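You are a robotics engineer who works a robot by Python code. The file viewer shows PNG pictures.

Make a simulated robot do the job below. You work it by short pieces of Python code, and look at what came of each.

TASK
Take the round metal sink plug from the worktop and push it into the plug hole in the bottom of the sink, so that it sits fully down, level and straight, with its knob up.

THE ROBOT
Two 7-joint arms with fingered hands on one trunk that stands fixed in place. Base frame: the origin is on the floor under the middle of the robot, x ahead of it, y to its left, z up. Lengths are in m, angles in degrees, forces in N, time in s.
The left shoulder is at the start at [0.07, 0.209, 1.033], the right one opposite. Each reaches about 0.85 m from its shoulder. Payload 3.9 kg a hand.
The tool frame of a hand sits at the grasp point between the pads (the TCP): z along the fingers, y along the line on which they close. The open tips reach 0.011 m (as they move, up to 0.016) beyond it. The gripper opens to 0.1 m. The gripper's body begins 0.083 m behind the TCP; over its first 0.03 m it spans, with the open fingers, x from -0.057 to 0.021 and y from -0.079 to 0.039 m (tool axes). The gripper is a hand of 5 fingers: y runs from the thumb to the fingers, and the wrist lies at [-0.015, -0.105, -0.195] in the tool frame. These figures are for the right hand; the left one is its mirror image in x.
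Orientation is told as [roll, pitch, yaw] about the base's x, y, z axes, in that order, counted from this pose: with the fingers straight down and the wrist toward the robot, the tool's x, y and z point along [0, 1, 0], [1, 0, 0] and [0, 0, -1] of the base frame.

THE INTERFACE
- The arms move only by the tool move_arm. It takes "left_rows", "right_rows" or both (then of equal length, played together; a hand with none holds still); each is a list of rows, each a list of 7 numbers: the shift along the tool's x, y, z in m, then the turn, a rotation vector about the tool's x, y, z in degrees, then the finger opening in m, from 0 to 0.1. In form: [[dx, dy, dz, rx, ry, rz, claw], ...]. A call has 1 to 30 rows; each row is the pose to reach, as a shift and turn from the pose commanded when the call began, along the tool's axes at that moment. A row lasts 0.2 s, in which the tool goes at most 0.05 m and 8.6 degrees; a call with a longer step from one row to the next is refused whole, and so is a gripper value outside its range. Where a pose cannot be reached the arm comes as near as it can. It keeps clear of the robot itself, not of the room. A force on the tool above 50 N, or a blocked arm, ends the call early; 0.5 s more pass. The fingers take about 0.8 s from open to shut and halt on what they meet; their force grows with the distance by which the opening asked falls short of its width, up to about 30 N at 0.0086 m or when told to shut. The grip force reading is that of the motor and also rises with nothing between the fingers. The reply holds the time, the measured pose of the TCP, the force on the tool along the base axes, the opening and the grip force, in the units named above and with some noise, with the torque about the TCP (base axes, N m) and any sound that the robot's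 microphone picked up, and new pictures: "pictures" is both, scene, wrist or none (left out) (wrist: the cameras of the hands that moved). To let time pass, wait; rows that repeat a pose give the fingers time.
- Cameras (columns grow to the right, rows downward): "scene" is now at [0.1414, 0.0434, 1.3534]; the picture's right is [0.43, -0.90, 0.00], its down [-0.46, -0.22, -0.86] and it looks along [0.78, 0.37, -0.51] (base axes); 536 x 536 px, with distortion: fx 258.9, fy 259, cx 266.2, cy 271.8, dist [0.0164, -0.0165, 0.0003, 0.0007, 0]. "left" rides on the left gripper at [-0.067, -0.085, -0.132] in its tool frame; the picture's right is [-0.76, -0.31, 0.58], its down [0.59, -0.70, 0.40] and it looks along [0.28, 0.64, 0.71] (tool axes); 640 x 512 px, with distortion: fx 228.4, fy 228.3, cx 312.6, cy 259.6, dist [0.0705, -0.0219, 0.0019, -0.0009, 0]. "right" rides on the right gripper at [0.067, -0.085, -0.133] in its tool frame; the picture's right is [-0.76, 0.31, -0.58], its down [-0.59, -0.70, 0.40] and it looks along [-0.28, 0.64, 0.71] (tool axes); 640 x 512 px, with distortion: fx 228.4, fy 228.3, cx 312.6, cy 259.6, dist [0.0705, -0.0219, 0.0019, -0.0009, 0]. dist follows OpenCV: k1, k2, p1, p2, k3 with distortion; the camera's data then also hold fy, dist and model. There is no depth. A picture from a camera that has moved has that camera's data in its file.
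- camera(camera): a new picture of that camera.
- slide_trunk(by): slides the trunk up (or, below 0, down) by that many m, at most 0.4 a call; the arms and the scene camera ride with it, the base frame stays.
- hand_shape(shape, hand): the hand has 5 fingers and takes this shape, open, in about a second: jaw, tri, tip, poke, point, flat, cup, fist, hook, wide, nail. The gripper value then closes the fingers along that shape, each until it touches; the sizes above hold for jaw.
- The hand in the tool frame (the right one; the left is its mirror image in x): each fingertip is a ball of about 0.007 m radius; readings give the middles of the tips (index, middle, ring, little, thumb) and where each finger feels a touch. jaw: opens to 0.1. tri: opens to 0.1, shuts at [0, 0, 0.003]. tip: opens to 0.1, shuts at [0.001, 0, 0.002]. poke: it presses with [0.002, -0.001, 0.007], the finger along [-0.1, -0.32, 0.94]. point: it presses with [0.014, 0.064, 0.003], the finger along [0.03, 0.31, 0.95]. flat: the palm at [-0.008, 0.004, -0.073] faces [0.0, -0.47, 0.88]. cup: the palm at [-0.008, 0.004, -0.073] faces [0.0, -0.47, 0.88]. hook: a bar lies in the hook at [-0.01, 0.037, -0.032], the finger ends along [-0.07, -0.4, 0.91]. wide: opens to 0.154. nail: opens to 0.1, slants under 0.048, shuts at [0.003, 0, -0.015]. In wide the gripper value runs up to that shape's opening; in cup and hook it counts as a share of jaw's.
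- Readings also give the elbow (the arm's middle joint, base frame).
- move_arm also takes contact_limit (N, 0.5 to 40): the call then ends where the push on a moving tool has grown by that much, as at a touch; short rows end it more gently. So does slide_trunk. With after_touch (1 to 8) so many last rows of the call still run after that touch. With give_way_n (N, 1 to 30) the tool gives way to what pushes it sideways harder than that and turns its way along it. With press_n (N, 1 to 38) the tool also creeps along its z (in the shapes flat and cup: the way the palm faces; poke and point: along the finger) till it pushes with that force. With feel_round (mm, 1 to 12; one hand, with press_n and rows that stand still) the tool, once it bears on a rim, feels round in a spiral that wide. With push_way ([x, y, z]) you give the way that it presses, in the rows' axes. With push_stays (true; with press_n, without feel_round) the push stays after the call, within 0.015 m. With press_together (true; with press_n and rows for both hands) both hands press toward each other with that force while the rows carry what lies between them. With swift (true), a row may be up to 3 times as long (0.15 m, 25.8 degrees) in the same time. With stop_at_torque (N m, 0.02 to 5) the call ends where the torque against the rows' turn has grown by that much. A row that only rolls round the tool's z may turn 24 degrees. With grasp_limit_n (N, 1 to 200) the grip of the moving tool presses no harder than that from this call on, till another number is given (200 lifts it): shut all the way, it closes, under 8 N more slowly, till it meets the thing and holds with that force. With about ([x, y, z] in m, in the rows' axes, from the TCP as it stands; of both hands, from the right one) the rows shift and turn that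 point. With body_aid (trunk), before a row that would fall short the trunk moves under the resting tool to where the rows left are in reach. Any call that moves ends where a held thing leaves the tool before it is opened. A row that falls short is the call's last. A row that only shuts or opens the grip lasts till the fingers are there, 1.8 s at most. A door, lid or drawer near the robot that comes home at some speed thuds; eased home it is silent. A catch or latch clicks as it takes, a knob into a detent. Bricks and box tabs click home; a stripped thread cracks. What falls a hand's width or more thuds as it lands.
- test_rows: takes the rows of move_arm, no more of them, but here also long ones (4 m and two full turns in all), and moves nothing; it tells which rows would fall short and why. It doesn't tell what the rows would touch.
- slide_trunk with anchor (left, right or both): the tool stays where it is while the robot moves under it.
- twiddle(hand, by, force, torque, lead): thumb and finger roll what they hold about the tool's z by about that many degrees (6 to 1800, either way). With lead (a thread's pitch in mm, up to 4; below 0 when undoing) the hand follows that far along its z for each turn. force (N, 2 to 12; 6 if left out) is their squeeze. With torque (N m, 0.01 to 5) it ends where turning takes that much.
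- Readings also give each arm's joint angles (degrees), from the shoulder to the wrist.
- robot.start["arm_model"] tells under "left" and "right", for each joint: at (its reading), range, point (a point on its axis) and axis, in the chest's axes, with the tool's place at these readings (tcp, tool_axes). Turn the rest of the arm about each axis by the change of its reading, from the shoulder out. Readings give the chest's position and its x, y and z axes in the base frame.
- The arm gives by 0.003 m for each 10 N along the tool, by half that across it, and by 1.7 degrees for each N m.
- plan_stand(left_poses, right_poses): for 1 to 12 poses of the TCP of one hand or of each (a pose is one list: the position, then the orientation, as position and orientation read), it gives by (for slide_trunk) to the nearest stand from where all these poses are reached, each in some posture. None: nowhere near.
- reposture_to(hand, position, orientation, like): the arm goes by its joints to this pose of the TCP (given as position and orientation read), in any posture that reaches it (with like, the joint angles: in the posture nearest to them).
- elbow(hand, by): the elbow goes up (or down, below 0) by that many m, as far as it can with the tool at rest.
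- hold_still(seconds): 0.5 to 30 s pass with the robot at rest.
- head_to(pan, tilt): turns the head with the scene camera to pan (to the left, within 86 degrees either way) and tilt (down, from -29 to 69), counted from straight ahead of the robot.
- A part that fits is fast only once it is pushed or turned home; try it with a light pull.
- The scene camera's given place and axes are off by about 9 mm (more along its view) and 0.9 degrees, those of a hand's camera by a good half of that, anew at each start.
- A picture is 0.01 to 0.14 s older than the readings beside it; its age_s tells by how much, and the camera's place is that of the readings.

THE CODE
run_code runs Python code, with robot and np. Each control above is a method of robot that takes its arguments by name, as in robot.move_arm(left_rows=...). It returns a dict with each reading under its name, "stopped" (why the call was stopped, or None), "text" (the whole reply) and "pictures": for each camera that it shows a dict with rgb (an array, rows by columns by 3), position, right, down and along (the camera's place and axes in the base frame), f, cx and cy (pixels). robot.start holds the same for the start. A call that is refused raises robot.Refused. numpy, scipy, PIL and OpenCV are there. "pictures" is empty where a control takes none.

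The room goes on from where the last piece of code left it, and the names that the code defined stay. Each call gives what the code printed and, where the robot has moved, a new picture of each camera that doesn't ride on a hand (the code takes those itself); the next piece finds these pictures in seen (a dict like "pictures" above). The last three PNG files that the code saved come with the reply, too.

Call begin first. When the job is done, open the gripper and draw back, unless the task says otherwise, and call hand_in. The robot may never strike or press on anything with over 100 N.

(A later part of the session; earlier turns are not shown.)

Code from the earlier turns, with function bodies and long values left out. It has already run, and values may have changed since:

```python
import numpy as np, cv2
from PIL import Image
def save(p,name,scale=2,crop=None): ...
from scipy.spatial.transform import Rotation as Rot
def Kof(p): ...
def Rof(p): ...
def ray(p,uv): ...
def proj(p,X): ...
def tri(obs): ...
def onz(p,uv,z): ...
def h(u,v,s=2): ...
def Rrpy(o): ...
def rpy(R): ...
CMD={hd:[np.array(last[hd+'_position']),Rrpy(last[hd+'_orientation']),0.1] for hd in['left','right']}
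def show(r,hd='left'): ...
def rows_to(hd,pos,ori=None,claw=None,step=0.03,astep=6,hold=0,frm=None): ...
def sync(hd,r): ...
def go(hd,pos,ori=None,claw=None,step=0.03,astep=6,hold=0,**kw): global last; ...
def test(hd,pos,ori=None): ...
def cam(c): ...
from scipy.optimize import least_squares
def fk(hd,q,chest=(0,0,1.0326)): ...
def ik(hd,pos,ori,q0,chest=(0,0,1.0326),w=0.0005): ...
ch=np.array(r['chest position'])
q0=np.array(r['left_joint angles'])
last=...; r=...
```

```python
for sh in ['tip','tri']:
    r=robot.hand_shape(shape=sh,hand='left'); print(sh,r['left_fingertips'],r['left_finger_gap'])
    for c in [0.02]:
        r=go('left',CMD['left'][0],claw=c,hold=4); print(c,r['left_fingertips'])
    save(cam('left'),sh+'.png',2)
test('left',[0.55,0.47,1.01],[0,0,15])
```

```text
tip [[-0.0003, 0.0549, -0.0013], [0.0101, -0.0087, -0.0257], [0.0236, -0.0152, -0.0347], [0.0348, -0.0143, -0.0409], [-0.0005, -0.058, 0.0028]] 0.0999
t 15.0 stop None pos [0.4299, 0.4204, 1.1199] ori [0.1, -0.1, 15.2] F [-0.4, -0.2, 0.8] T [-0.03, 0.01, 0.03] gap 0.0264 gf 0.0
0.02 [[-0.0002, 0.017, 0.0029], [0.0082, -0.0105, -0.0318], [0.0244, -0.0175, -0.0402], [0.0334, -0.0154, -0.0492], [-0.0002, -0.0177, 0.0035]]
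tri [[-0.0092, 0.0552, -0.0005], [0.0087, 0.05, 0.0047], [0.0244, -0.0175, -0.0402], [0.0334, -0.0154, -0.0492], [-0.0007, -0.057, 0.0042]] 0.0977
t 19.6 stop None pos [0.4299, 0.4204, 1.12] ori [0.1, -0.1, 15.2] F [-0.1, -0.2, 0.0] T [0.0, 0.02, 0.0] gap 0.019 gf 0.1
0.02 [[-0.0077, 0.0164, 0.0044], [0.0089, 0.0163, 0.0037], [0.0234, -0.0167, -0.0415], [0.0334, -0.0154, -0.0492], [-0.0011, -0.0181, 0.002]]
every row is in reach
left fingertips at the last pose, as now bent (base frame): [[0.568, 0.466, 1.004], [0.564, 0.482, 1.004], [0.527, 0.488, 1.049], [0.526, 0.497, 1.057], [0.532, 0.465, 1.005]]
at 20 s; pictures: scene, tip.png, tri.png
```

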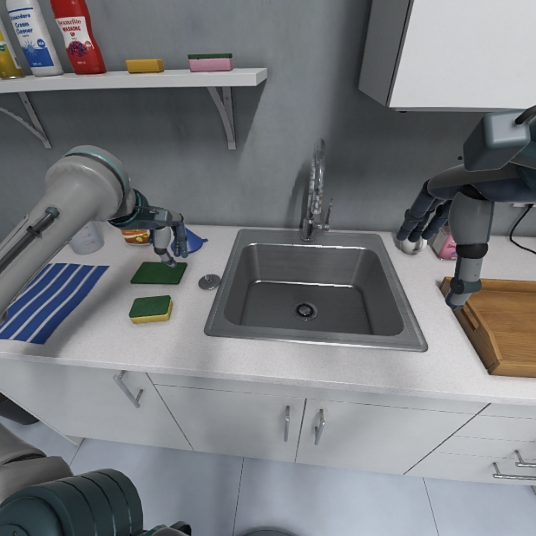

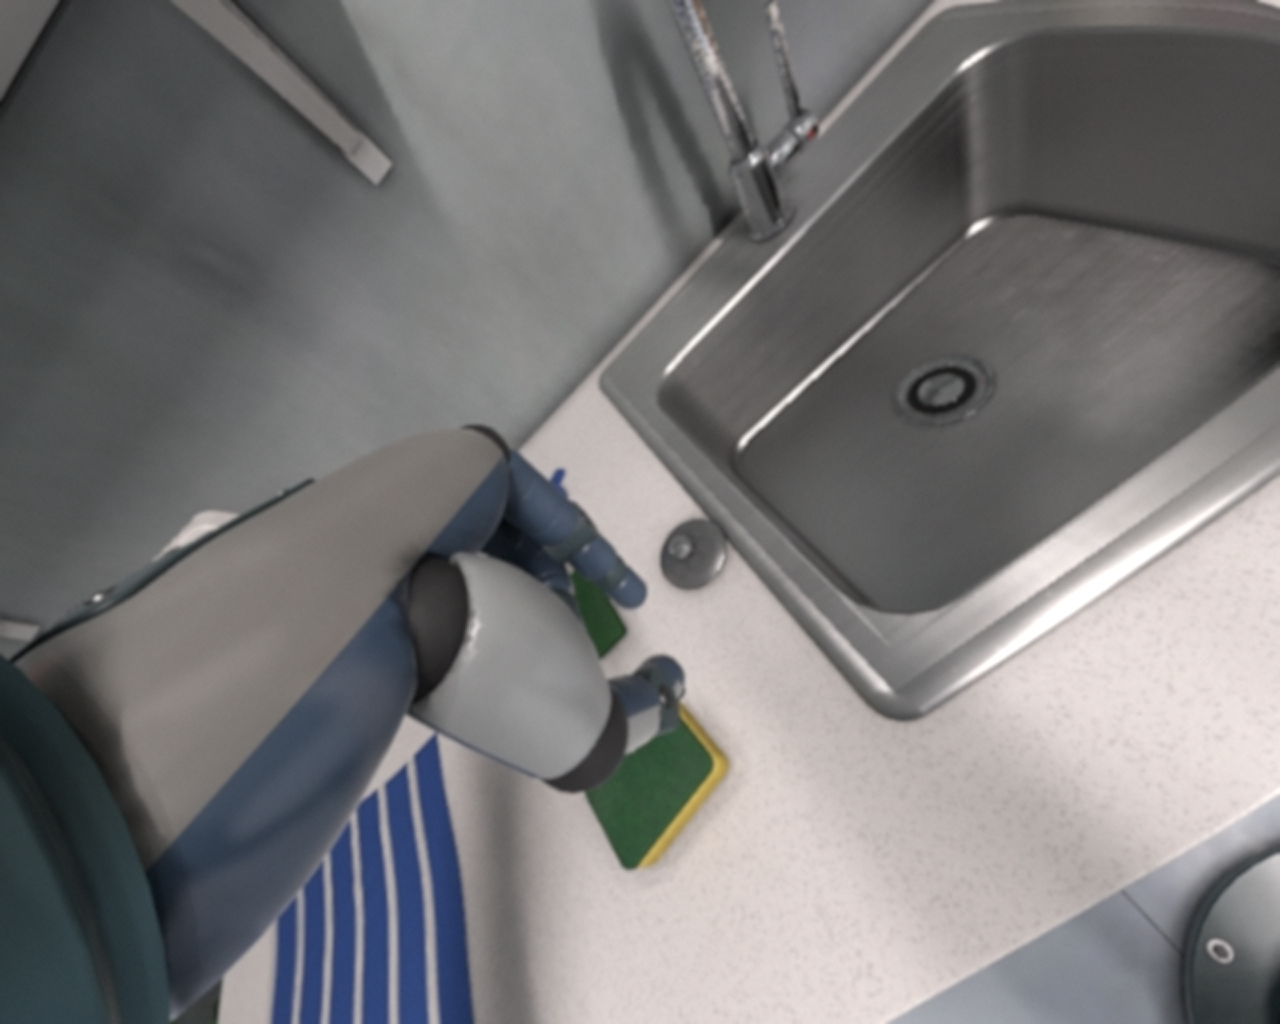

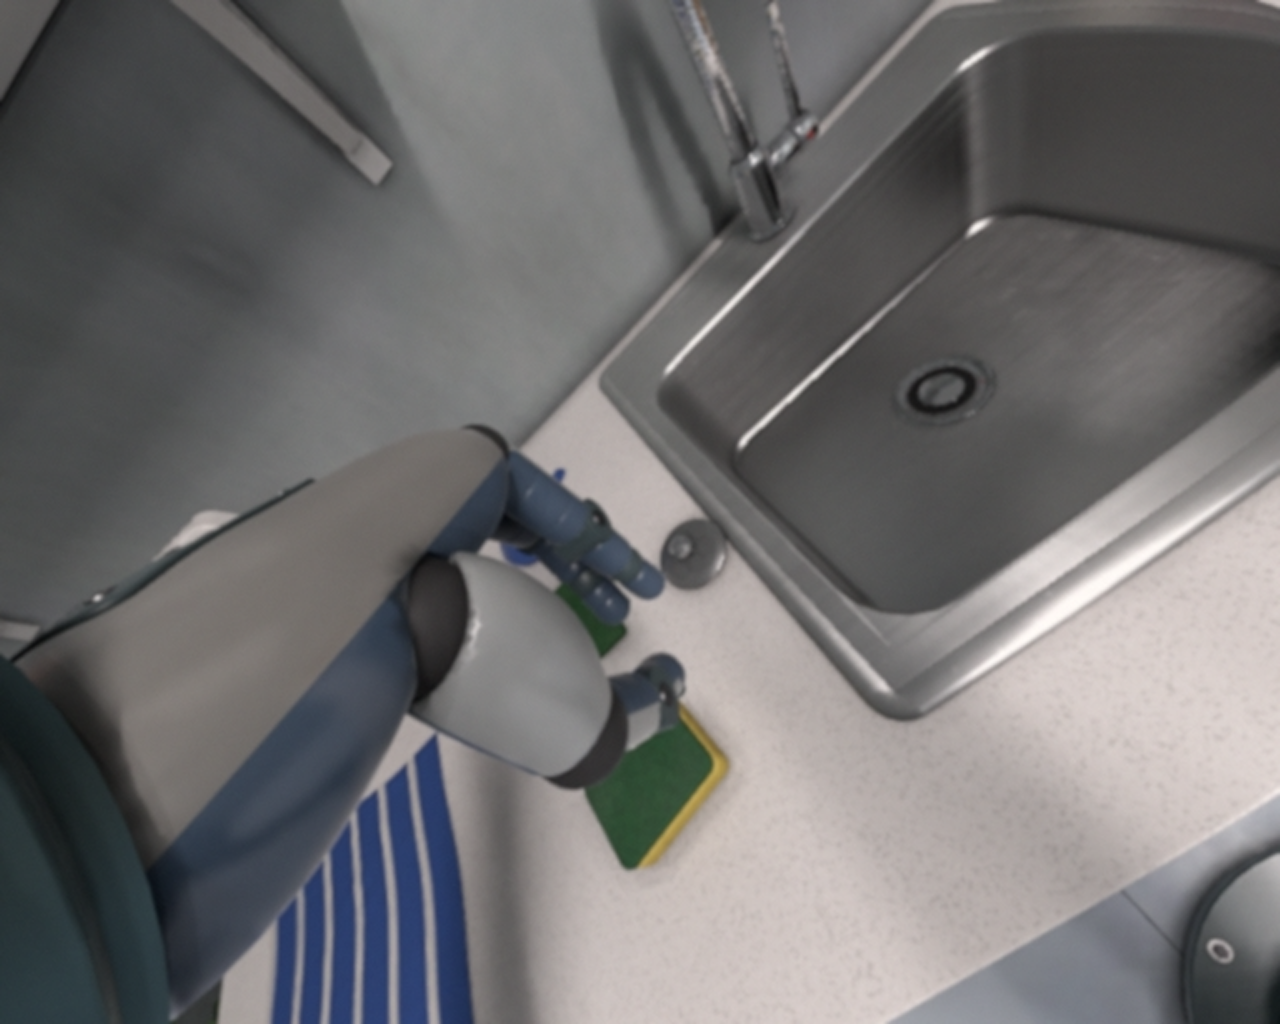

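```python
V=[]
def view(hd='left'):
    r=robot.camera(camera=hd); p=r['pictures'][hd]
    src=r if hd+'_position' in r else last
    p=dict(p); p['tp']=np.array(src[hd+'_position']);p['tR']=Rrpy(src[hd+'_orientation']);p['hand']=hd;p['tips']=np.array(src[hd+'_fingertips'])
    V.append(p); return p
def cropat(p,X,half=50,s=6):
    u,v=proj(p,X)[0]; x0=int(round(u))-half;y0=int(round(v))-half
    im=cv2.copyMakeBorder(p['rgb'],300,300,300,300,cv2.BORDER_CONSTANT)[y0+300:y0+300+2*half,x0+300:x0+300+2*half]
    return cv2.resize(im,None,fx=s,fy=s,interpolation=cv2.INTER_CUBIC),(x0,y0,s)
def sheet(ps,X,name,half=50,s=6,cols=2):
    ims=[];meta=[]
    for p in ps:
        im,m=cropat(p,X,half,s);ims.append(im);meta.append(m)
    while len(ims)%cols: ims.append(np.zeros_like(ims[0]))
    Image.fromarray(np.vstack([np.hstack(ims[i:i+cols]) for i in range(0,len(ims),cols)])).save(name); return meta
PL=np.array([0.562,0.472,0.915])
view()
for pos,ori in [([0.53,0.49,1.0],[0,0,15]),([0.56,0.48,0.975],[0,0,15]),([0.56,0.48,0.975],[0,0,50]),([0.56,0.48,0.975],[0,0,-20])]:
    go('left',pos,ori,claw=0.045,hold=1); view()
print(sheet(V[1:5],PL,'a.png'))
print(last['left_joint angles'])
save(V[2],'b.png',2)
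```

```text
t 21.4 stop None pos [0.5267, 0.4912, 0.9965] ori [0.1, 0.2, 15.1] F [-0.1, -0.1, 0.1] T [0.03, -0.03, 0.02] gap 0.0448 gf 0.1
t 22.4 stop None pos [0.5582, 0.4801, 0.972] ori [-0.1, 0.1, 14.6] F [0.3, -0.1, 0.3] T [0.01, 0.0, -0.01] gap 0.0448 gf 0.0
t 24.0 stop None pos [0.5587, 0.4794, 0.973] ori [-0.3, 0.0, 49.7] F [0.1, -0.8, 0.3] T [0.0, 0.01, 0.01] gap 0.0448 gf 0.1
t 27.0 stop None pos [0.56, 0.479, 0.9736] ori [-0.1, 0.3, -20.2] F [-0.7, 0.0, -0.5] T [-0.01, -0.01, 0.03] gap 0.0448 gf 0.0
[(318, 237, 6), (304, 264, 6), (305, 271, 6), (302, 263, 6)]
[107.0, 83.3, 76.9, 82.1, -54.2, -70.5, -5.7]
at 27 s; pictures: scene, a.png, b.png
```

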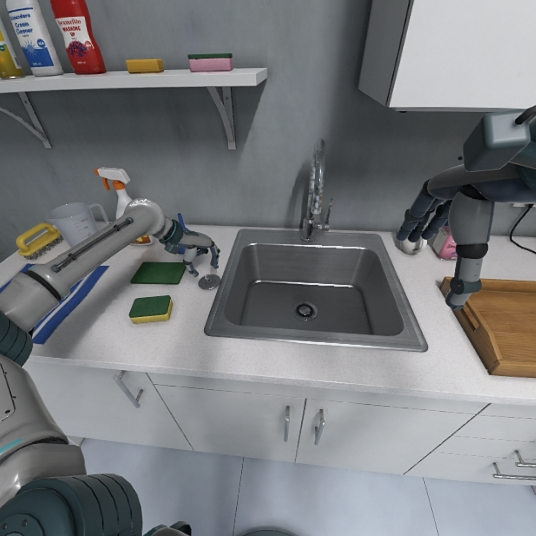

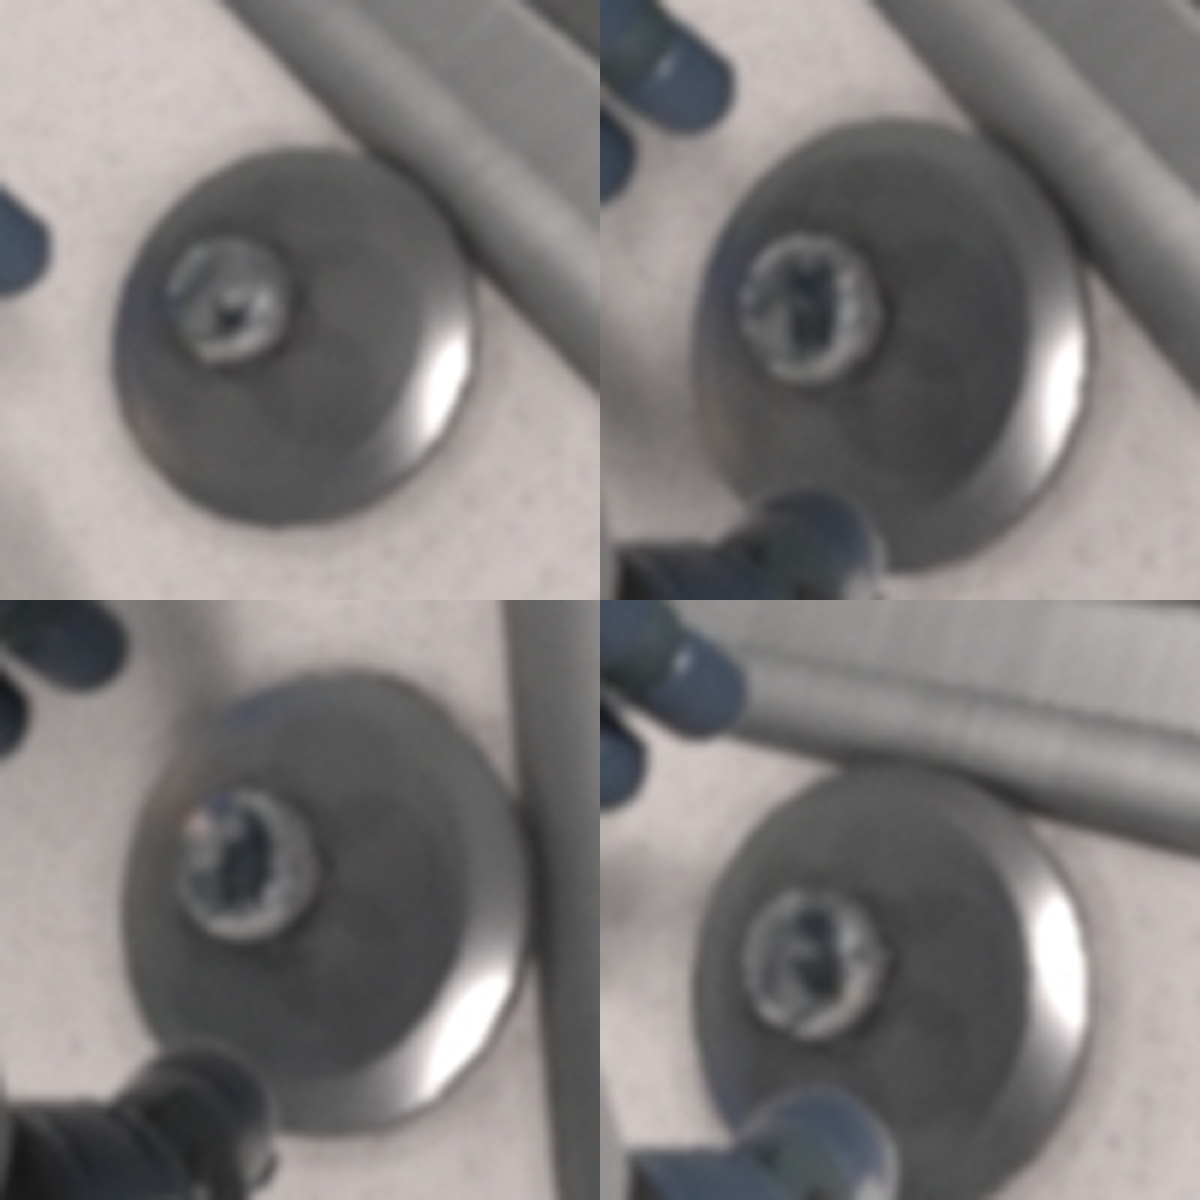

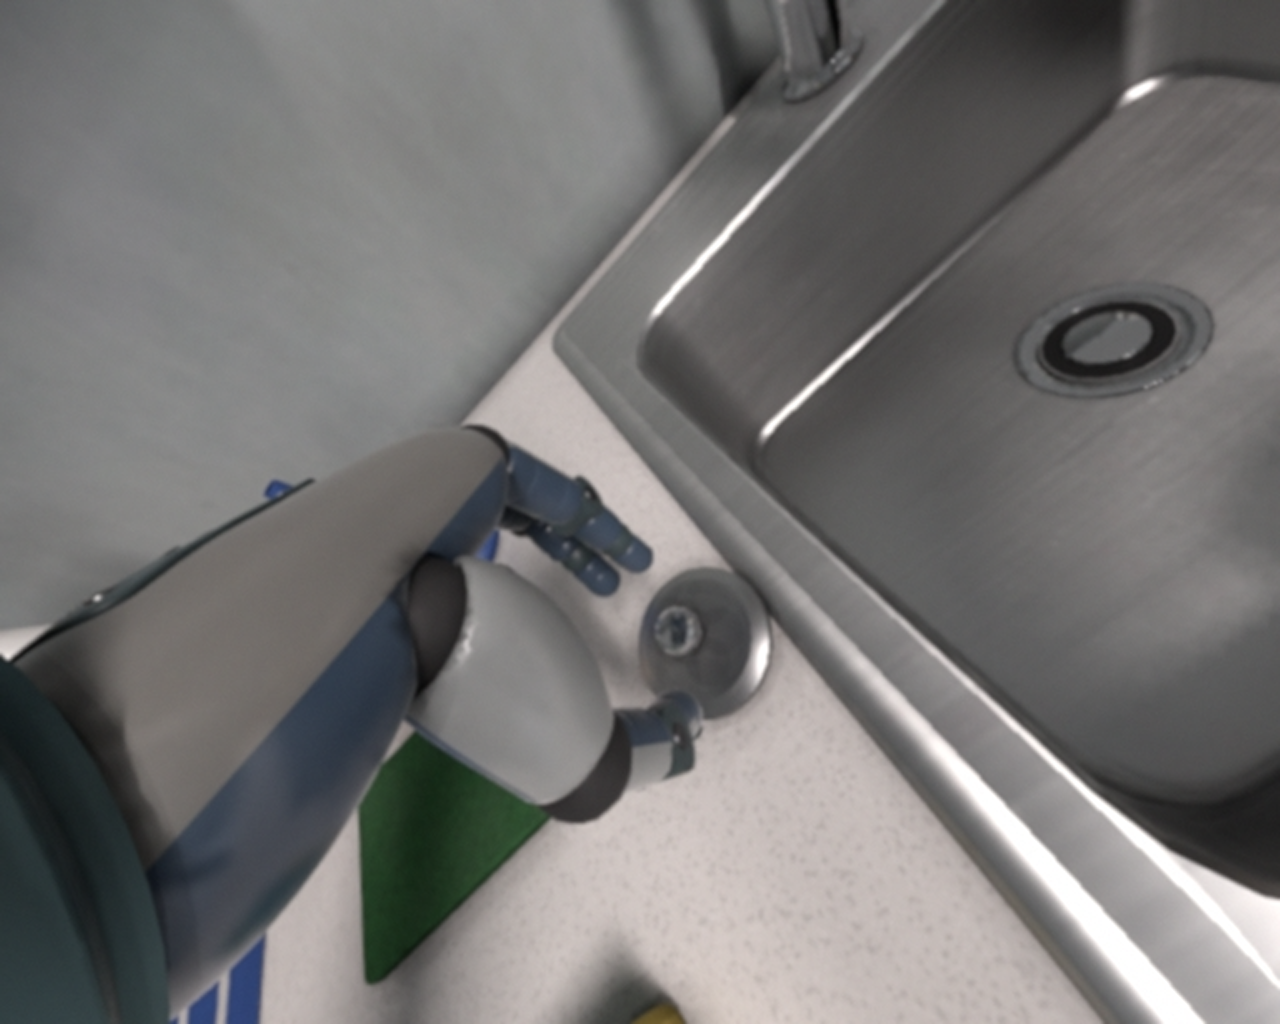

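```python
meta=[(318, 237, 6), (304, 264, 6), (305, 271, 6), (302, 263, 6)]
def un(m,u,v,i=0,cols=2,size=600):
    u-= (i%cols)*size; v-=(i//cols)*size
    return (m[0]+(u+.5)/m[2]-.5, m[1]+(v+.5)/m[2]-.5)
kn=[(229,300),(810,309),(248,865),(815,962)]
print('knob',tri([(V[i+1],un(meta[i],*kn[i],i)) for i in range(4)]))
from scipy.ndimage import map_coordinates, gaussian_filter
def circ(c,r,n=72,nrm=None):
    a=np.linspace(0,2*np.pi,n,endpoint=False); X=np.c_[r*np.cos(a),r*np.sin(a),0*a]
    if nrm is not None: X=Rot.from_rotvec([nrm[0],nrm[1],0]).apply(X)
    return X+np.array(c)
def edges(p,c,r,sign=1,w=5,thr=10,n=72,nrm=None,chk=None):
    g=gaussian_filter(p['rgb'].astype(float).mean(2),0.6)
    uv=proj(p,circ(c,r,n,nrm)); uo=proj(p,circ(c,r*1.02,n,nrm)); out=[]
    for a,b in zip(uv,uo):
        d=(b-a)/np.linalg.norm(b-a); s=np.arange(-w,w+.01,.1); pts=a+s[:,None]*d
        val=map_coordinates(g,[pts[:,1],pts[:,0]],order=3,mode='nearest'); gr=sign*np.gradient(val,s)
        k=gr.argmax()
        if gr[k]>thr and 0<k<len(s)-1 and (chk is None or chk(val)): out.append(pts[k])
    return np.array(out)
def corr(p,he):
    q=dict(p); R=Rof(p); Rn=R@Rot.from_rotvec(he[3:]).as_matrix()
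    q['position']=np.array(p['position'])+R@he[:3]; q['right'],q['down'],q['along']=Rn.T; return q
def rays(p,uv):
    x=cv2.undistortPointsIter(np.array(uv,float)[:,None],Kof(p),np.array(p['dist'],float),None,None,(3,100,1e-10))[:,0]
    d=np.c_[x,np.ones(len(x))]@Rof(p).T
    return np.array(p['position']),d
def cres(p,uv,c,r,nrm=None):
    o,d=rays(p,uv); n=np.array([0,0,1.]) if nrm is None else Rot.from_rotvec([nrm[0],nrm[1],0]).apply([0,0,1.])
    t=((np.array(c)-o)@n)/(d@n); X=o+d*t[:,None]
    return np.linalg.norm(X-c,axis=1)-r
x=np.r_[0.562,0.472,0.912,0.03]
for it in range(3):
    E=[edges(p,x[:3],x[3],1,6 if it==0 else 3,15,chk=lambda v:v[-1]>140 and v[0]<125) for p in V[:5]]
    s=least_squares(lambda x:np.concatenate([cres(p,e,x[:3],x[3]) for p,e in zip(V,E) if len(e)])*1000,x,loss='soft_l1',f_scale=0.3); x=s.x
    print(x,[len(e) for e in E],np.std(s.fun))
for p,e in zip(V,E):
    s=least_squares(lambda y:cres(p,e,np.r_[y[:2],x[2]],y[2])*1000,x[[0,1,3]],loss='soft_l1',f_scale=0.3); print(s.x,np.std(s.fun))
print([ (p['tp'],p['position']) for p in V])
```

```text
knob (array([0.5655, 0.4851, 0.9165]), [0.0018, 0.0014, 0.0031, 0.0026])
[0.5657 0.4807 0.9023 0.0355] [41, 16, 13, 21, 10] 2.3013942859127203
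[0.5664 0.4817 0.9007 0.0358] [38, 46, 22, 30, 21] 0.9831710018895535
[0.5665 0.4819 0.9005 0.0357] [37, 47, 21, 30, 24] 1.0327449963159785
[0.5668 0.4815 0.0358] 0.3225674586892806
[0.5662 0.4811 0.0364] 0.21286288177076257
[0.5661 0.4841 0.035 ] 0.1305147940552885
[0.5652 0.479  0.0366] 0.5686727876197941
[0.5658 0.4849 0.0369] 0.33381824867157295
[(array([0.4299, 0.4204, 1.12  ]), array([0.3653, 0.3318, 1.2528])), (array([0.5267, 0.4912, 0.9965]), array([0.463 , 0.4023, 1.1287])), (array([0.5582, 0.4801, 0.972 ]), array([0.4928, 0.3918, 1.1051])), (array([0.5587, 0.4794, 0.973 ]), array([0.5553, 0.3702, 1.1056])), (array([0.56  , 0.479 , 0.9736]), array([0.4564, 0.445 , 1.1074]))]
at 27 s; pictures: none, as the robot has not moved
```

```python
r=robot.camera(camera='left'); print([k for k in r])
def view(hd='left'):
    global last
    last=robot.hold_still(seconds=0.5)
    r=robot.camera(camera=hd); p=dict(r['pictures'][hd]); src=last
    p['tp']=np.array(src[hd+'_position']);p['tR']=Rrpy(src[hd+'_orientation']);p['hand']=hd;p['tips']=np.array(src[hd+'_fingertips'])
    V.append(p); return p
view(); show(last)
for pos,ori in [([0.52,0.51,0.99],[0,0,-20]),([0.52,0.53,0.98],[20,0,10]),([0.52,0.50,0.98],[0,-25,15]),([0.50,0.50,0.99],[-15,-10,40]),([0.55,0.52,0.98],[0,0,45]),([0.50,0.47,1.02],[0,0,15])]:
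    rows,_,_=rows_to('left',pos,ori); t=robot.test_rows(left_rows=rows)['text']
    if 'every row' not in t: print(t); continue
    go('left',pos,ori,hold=1); view(); show(last)
print(len(V)); print(sheet(V[5:],np.array([0.566,0.482,0.905]),'a.png',s=4,cols=3))
```

```text
['stopped', 'text', 'taken', 'pictures']
t 27.5 stop None pos [0.5599, 0.479, 0.9733] ori [-0.1, 0.3, -20.1] F [0.2, -0.8, 0.1] T [0.01, -0.02, -0.01] gap 0.0448 gf 0.0
t 28.4 stop None pos [0.5215, 0.5119, 0.9885] ori [-0.1, 0.2, -20.1] F [-0.1, 0.2, 0.4] T [0.0, 0.01, 0.02] gap 0.0448 gf 0.1
t 28.9 stop None pos [0.5213, 0.512, 0.9884] ori [-0.1, 0.3, -20.1] F [-0.2, -0.5, 0.2] T [0.0, 0.02, -0.02] gap 0.0448 gf 0.0
t 30.5 stop None pos [0.5214, 0.5315, 0.9801] ori [19.8, -0.1, 9.7] F [-0.1, 0.6, -0.1] T [0.01, -0.02, -0.01] gap 0.0448 gf 0.1
t 31.0 stop None pos [0.5214, 0.5314, 0.9799] ori [19.8, -0.1, 9.6] F [-0.5, 0.6, -0.1] T [0.0, 0.01, -0.01] gap 0.0448 gf 0.0
t 32.7 stop None pos [0.5204, 0.4975, 0.978] ori [-0.2, -25.0, 14.8] F [-0.1, 0.2, -0.4] T [-0.01, -0.03, -0.02] gap 0.0448 gf 0.1
t 33.2 stop None pos [0.5204, 0.4976, 0.9779] ori [-0.1, -25.0, 14.7] F [-0.2, -1.0, 0.6] T [-0.04, 0.02, -0.03] gap 0.0448 gf 0.0
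t 34.4 stop None pos [0.5, 0.4987, 0.9875] ori [-15.2, -9.8, 39.8] F [-0.7, 0.4, 0.4] T [-0.02, 0.02, -0.02] gap 0.0448 gf 0.0
t 34.9 stop None pos [0.5001, 0.4989, 0.9875] ori [-14.9, -9.9, 39.6] F [-0.8, 0.9, -0.1] T [-0.02, -0.05, 0.0] gap 0.0448 gf 0.1
t 36.4 stop None pos [0.5493, 0.5183, 0.977] ori [-0.4, 0.4, 44.9] F [-0.3, 0.1, 0.3] T [-0.04, -0.03, 0.0] gap 0.0448 gf 0.1
t 36.9 stop None pos [0.5497, 0.5183, 0.9768] ori [-0.3, 0.4, 44.9] F [0.1, 0.5, 0.0] T [0.01, 0.01, -0.01] gap 0.0448 gf 0.0
t 38.6 stop None pos [0.5017, 0.467, 1.0192] ori [0.0, 0.2, 14.7] F [-0.5, 0.2, 0.4] T [0.0, 0.02, 0.01] gap 0.0448 gf 0.0
t 39.1 stop None pos [0.5016, 0.4672, 1.0192] ori [0.0, 0.2, 14.8] F [0.7, 0.5, -0.5] T [0.02, 0.03, -0.02] gap 0.0448 gf 0.0
12
[(297, 271, 4), (297, 230, 4), (346, 189, 4), (330, 257, 4), (329, 244, 4), (345, 265, 4), (299, 233, 4)]
at 39 s; pictures: scene, a.png
```

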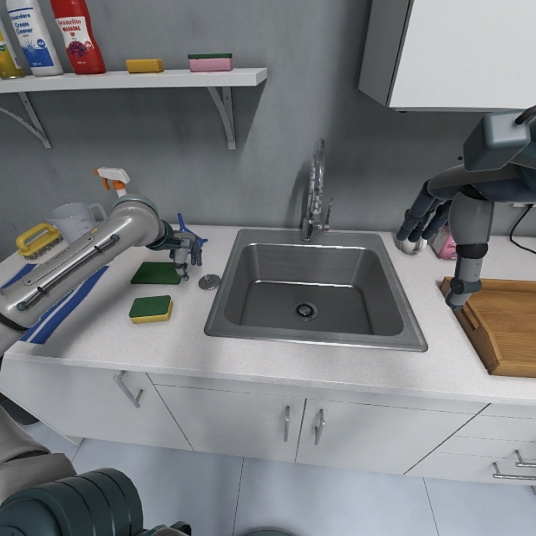

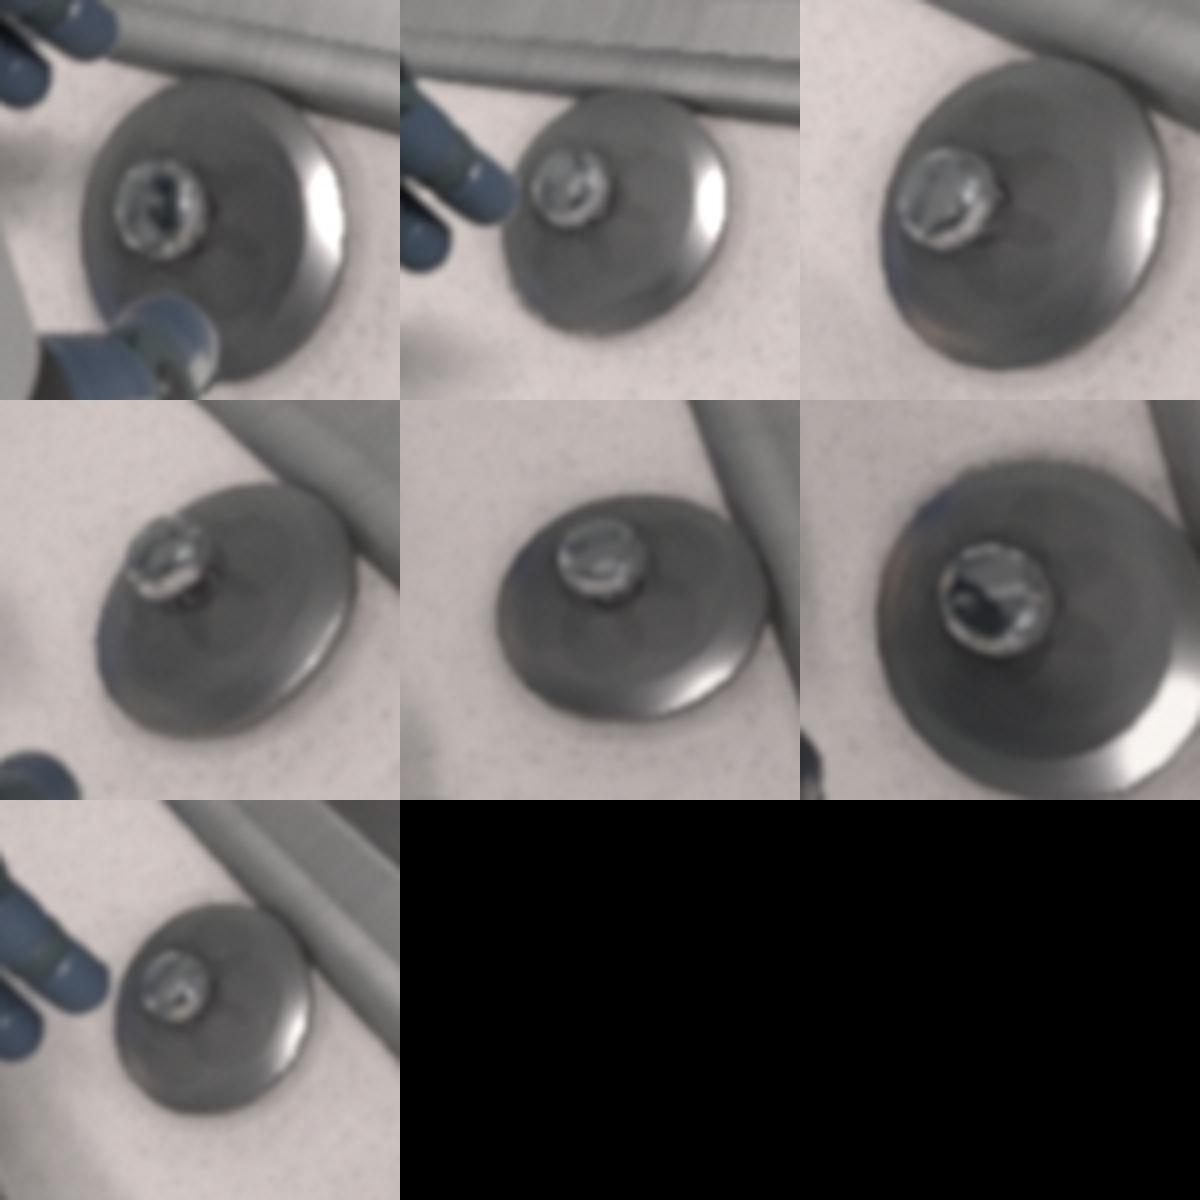

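```python
meta2=[(297, 271, 4), (297, 230, 4), (346, 189, 4), (330, 257, 4), (329, 244, 4), (345, 265, 4), (299, 233, 4)]
kn2=[(161,209),(571,186),(946,198),(166,558),(601,558),(996,599),(175,986)]
KN={i+1:un(meta[i],*kn[i],i) for i in range(4)}
KN.update({i+5:un(meta2[i],*kn2[i],i,3,400) for i in range(7)})
def findc(p,c,r,sign,chk=None,ws=(8,4,3),thr=10):
    c=np.array(c,float)
    for w in ws:
        e=edges(p,c,r,sign,w,thr,chk=chk)
        if len(e)<12: return np.zeros((0,2))
        s=least_squares(lambda y:np.r_[cres(p,e,np.r_[y[:2],c[2]],y[2])*1000,(y[2]-r)*300],np.r_[c[:2],r],loss='soft_l1',f_scale=0.3); c[:2]=s.x[:2];r=s.x[2]
    return e[np.abs(cres(p,e,c,r))<0.0008]
E=[findc(p,[0.5665,0.482,0.9005],0.0357,1,lambda v:v[-1]>140 and v[0]<125,thr=15) for p in V]
print([len(e) for e in E])
def resid(x,perview=False):
    he=x[:6];c=x[6:9];r=x[9];k=x[10:13];out=[he[:3]/0.005*0.5,he[3:]/0.009*0.5]
    for i,p in enumerate(V[:12]):
        q=corr(p,he)
        if len(E[i]): out.append(cres(q,E[i],c,r)*1000*3/np.sqrt(len(E[i])))
        if i in KN: out.append((proj(q,k)[0]-KN[i])*0.8)
    return np.concatenate(out)
s=least_squares(resid,np.r_[np.zeros(6),0.5665,0.482,0.9005,0.0357,0.5665,0.482,0.92],x_scale=0.001); x=s.x
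print(x[:3],np.degrees(x[3:6]),x[6:10],x[10:], np.sqrt(np.diag(np.linalg.inv(s.jac.T@s.jac))))
for i,p in enumerate(V):
    q=corr(p,x[:6]); e=E[i]
    t=least_squares(lambda y:cres(q,e,np.r_[y[:2],x[8]],y[2])*1000,x[[6,7,9]]); print(i,(t.x-x[[6,7,9]])*1000,np.std(t.fun).round(2), proj(q,x[10:13])[0]-KN[i] if i in KN else '')
HE=x[:6].copy()
print(sheet([corr(p,HE) for p in V],np.array([0.735,0.225,0.74]),'a.png',half=60,s=3,cols=4))
```

```text
[37, 45, 31, 33, 33, 34, 30, 45, 35, 45, 39, 42]
[-0.0051 -0.0078  0.0045] [-0.1828 -0.1847 -0.0074] [0.5698 0.4814 0.9139 0.035 ] [0.5685 0.4827 0.9333] [0.0008 0.0008 0.0011 0.0023 0.0024 0.004  0.0004 0.0004 0.0008 0.0002
 0.0007 0.0006 0.0014]
0 [-0.3738  0.4653 -0.219 ] 0.27 
1 [ 0.5781  0.2073 -0.2323] 0.16 [0.2228 0.4863]
2 [-0.1237  1.2513 -0.2361] 0.23 [ 0.7003 -0.1054]
3 [ 0.036   0.3137 -0.1867] 0.36 [-0.6855 -0.1778]
4 [ 0.0009 -0.1002 -0.0182] 0.17 [-0.2166 -0.1657]
5 [ 0.0017  0.0015 -0.0128] 0.19 [ 0.0894 -0.3416]
6 [ 0.2017 -0.8912  0.3562] 0.31 [-0.5511  1.5369]
7 [-0.4887  0.4537  0.1322] 0.21 [ 0.5659 -1.0019]
8 [-0.4635 -2.4571  1.4733] 0.27 [-0.7169 -0.6905]
9 [ 0.4294  0.2027 -0.1569] 0.18 [0.3603 0.527 ]
10 [-0.2782  0.2141 -0.2329] 0.2 [-0.2823  0.0003]
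11 [ 0.0549  0.1714 -0.1415] 0.21 [0.3278 0.2737]
[(414, 137, 3), (497, 105, 3), (501, 113, 3), (676, 217, 3), (357, 121, 3), (357, 121, 3), (352, 109, 3), (566, -57, 3), (586, 153, 3), (597, 224, 3), (666, 190, 3), (462, 114, 3)]
at 39 s; pictures: a.png
```

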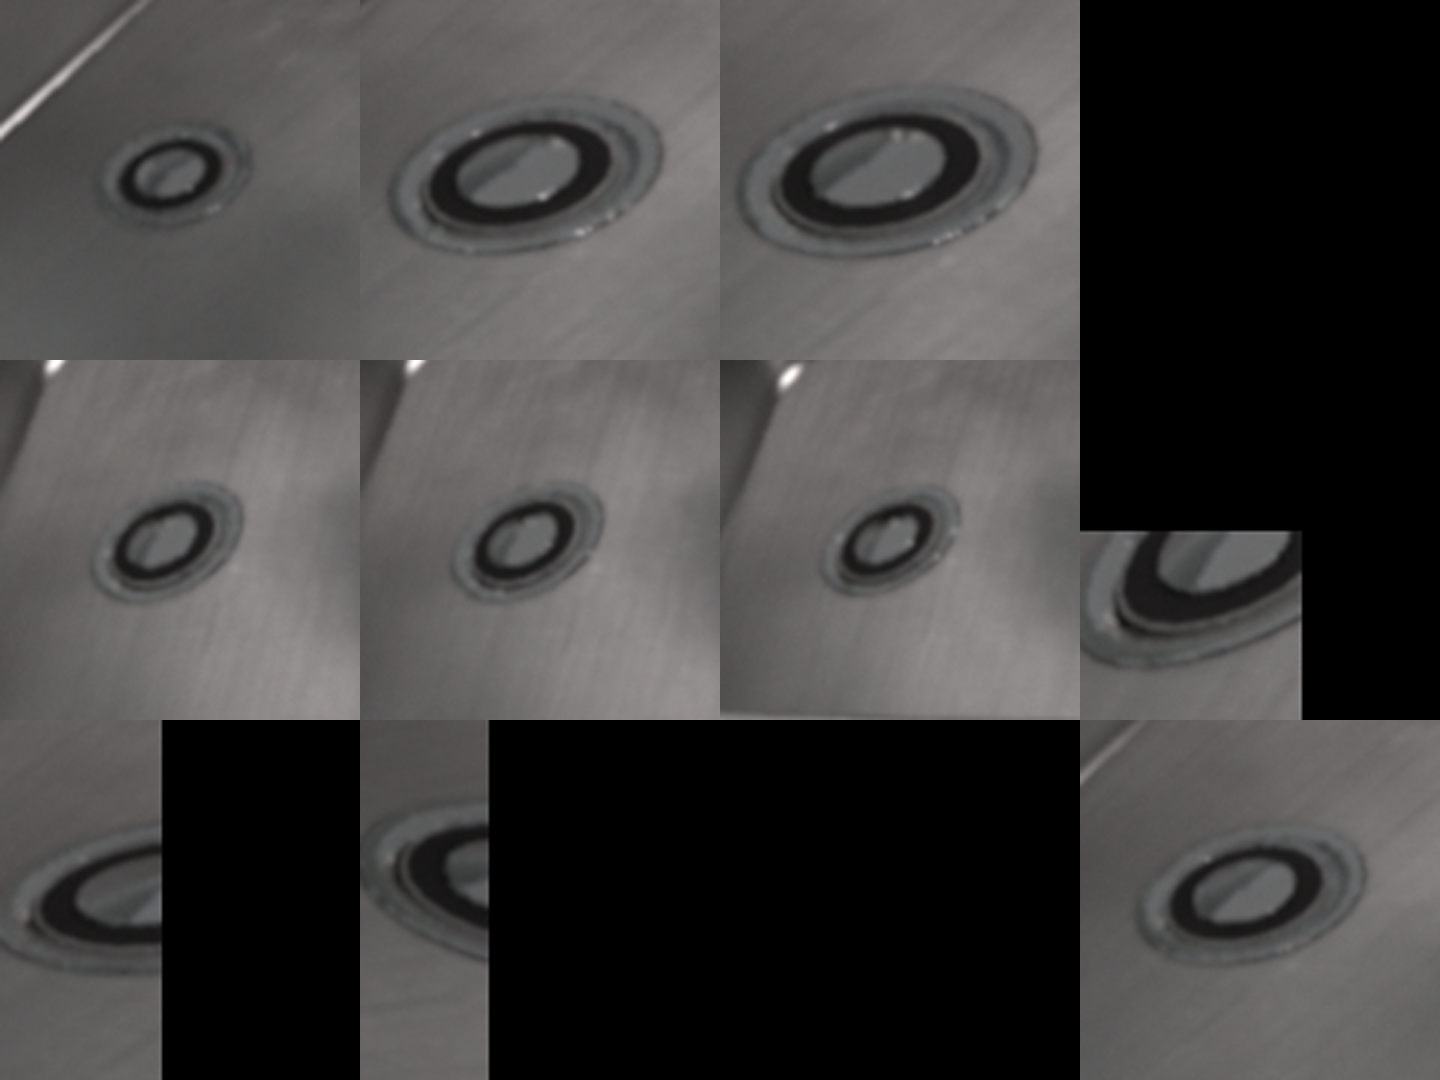

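```python
E=[findc(corr(p,HE),x[6:9],0.035,1,lambda v:v[-1]>140 and v[0]<125,ws=(3,2.5),thr=15) for p in V]
DI=[0,1,2,4,5,6,11]
D={i:findc(corr(V[i],HE),[0.735,0.225,0.74],0.027,1,lambda v:v.min()<50,ws=(6,4,3),thr=6) for i in DI}
print([len(e) for e in E],{i:len(d) for i,d in D.items()})
def resid(x):
    he=x[:6];c=x[6:9];r=x[9];k=x[10:13];nr=x[13:15];dc=x[15:18];dr=x[18];out=[he[:3]/0.005*0.5,he[3:]/0.009*0.5]
    for i,p in enumerate(V[:12]):
        q=corr(p,he)
        if len(E[i]): out.append(cres(q,E[i],c,r,nr)*1000*3/np.sqrt(len(E[i])))
        if i in KN: out.append((proj(q,k)[0]-KN[i])*0.8)
        if i in D and len(D[i]): out.append(cres(q,D[i],dc,dr)*1000*1.2/np.sqrt(len(D[i])))
    return np.concatenate(out)
s=least_squares(resid,np.r_[x[:13],0,0,0.735,0.225,0.74,0.027],x_scale=0.001); x=s.x
print('he',x[:3],np.degrees(x[3:6]),'disc',x[6:10],'knob',x[10:13],'tilt',np.degrees(x[13:15]),'drain',x[15:]); print(np.sqrt(np.diag(np.linalg.inv(s.jac.T@s.jac))))
HE=x[:6].copy()
def overlay(p,curves,X,half=50,s=6):
    im,(x0,y0,s)=cropat(p,X,half,s); im=im.copy()
    for C,col in curves:
        for u,v in proj(p,C): cv2.circle(im,(int(round((u-x0+.5)*s-.5)),int(round((v-y0+.5)*s-.5))),1,col,-1)
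    return im
def ball(p,c,r,n=40):
    d=c-np.array(p['position']);d/=np.linalg.norm(d);a=np.cross(d,[0.3,0.5,0.8]);a/=np.linalg.norm(a);b=np.cross(d,a)
    t=np.linspace(0,2*np.pi,n);return c+r*(np.outer(np.cos(t),a)+np.outer(np.sin(t),b))
def tipsw(p): return p['tp']+p['tips']@p['tR'].T
ims=[]
for i in [7,8,9,10]:
    q=corr(V[i],HE)
    ims.append(overlay(q,[(circ(x[6:9],x[9],nrm=x[13:15]),(255,0,0)),(circ(x[10:13],0.0105,40),(0,255,0))],x[6:9]))
Image.fromarray(np.vstack([np.hstack(ims[:2]),np.hstack(ims[2:])])).save('a.png')
p=V[11];q=corr(p,HE);T=tipsw(p)
Image.fromarray(np.hstack([overlay(pp,[(ball(pp,T[k],0.007),(255,0,0)) for k in (0,1,4)],p['tp'],70,5) for pp in (p,q)])).save('b.png')
```

```text
[37, 46, 31, 32, 34, 34, 34, 45, 31, 45, 37, 43] {0: 68, 1: 72, 2: 71, 4: 70, 5: 66, 6: 68, 11: 69}
he [-0.0058 -0.0074  0.0041] [-0.1036 -0.1707 -0.2154] disc [0.5695 0.4818 0.915  0.0345] knob [0.5684 0.4828 0.9339] tilt [-0.7111 -1.2412] drain [0.743  0.2306 0.7467 0.0296]
[0.0008 0.0008 0.001  0.0021 0.0022 0.0037 0.0004 0.0004 0.0009 0.0003
 0.0007 0.0006 0.0014 0.0162 0.0143 0.0026 0.0022 0.0036 0.0004]
at 39 s; pictures: a.png, b.png
```

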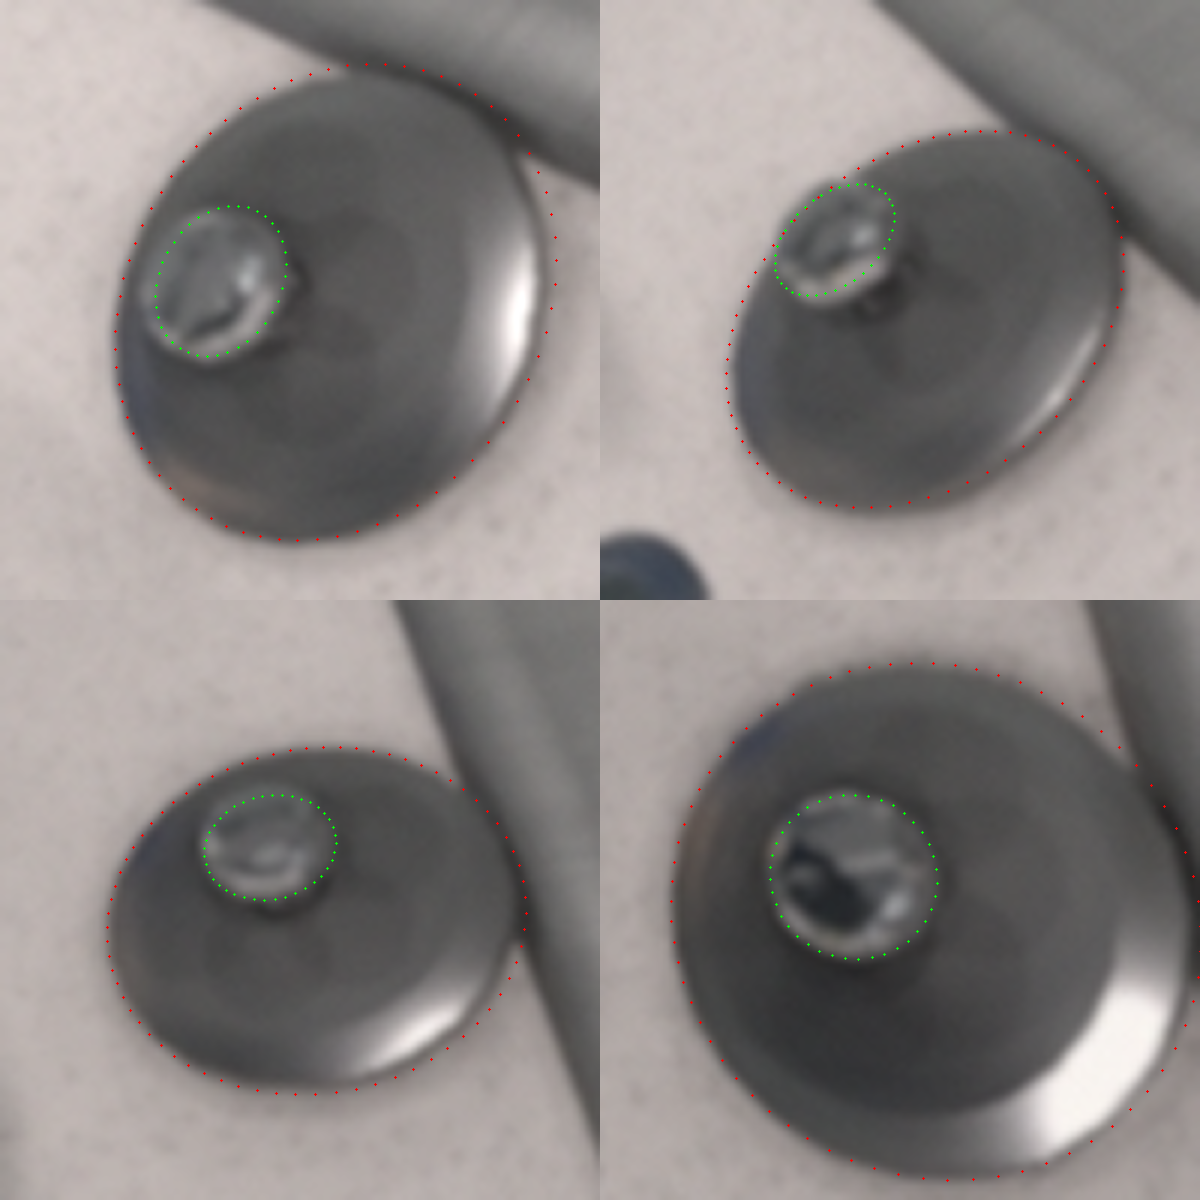

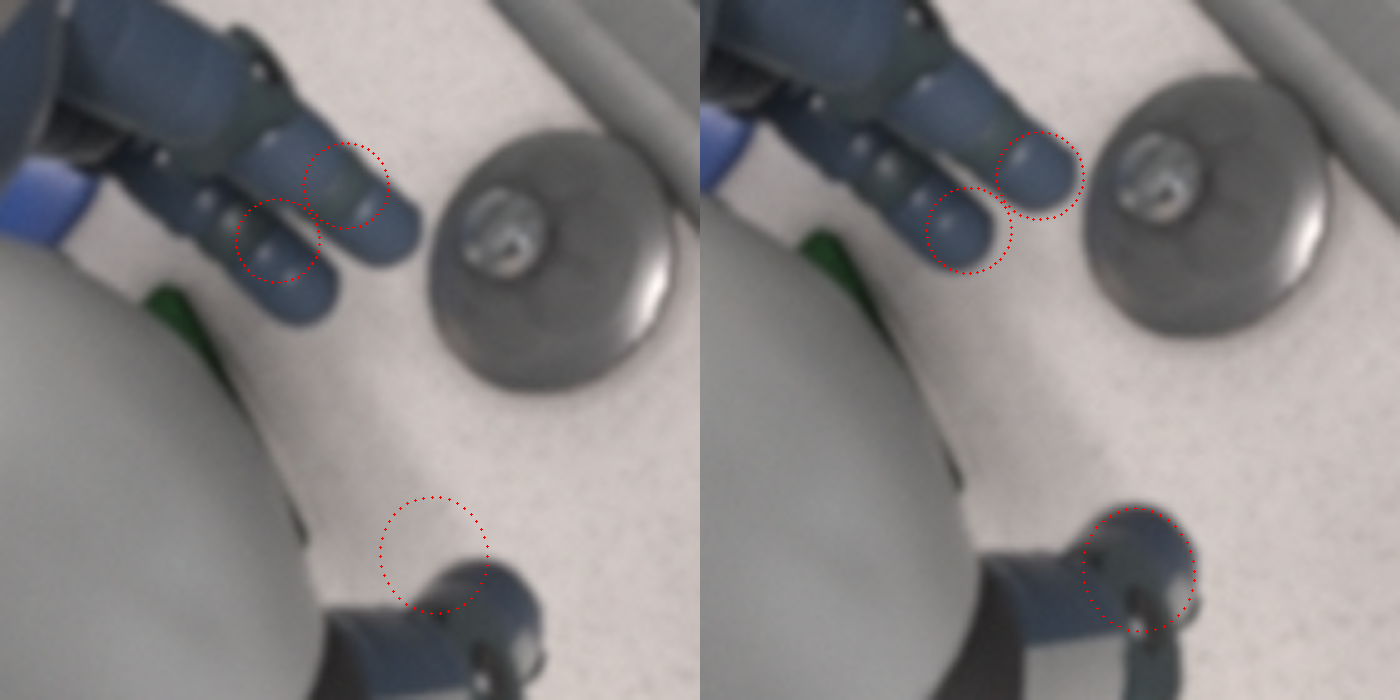

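```python
XFIT=x.copy()
go('left',[0.52,0.45,1.08],[0,-25,0],hold=1); p=view(); save(p,'a.png',2)
S1=cam('scene'); save(S1,'b.png',2)
```

```text
t 40.5 stop None pos [0.5191, 0.4498, 1.0789] ori [-0.1, -25.0, 0.0] F [-0.2, -0.6, 0.1] T [0.01, -0.03, -0.01] gap 0.0448 gf 0.0
at 41 s; pictures: scene, a.png, b.png
```

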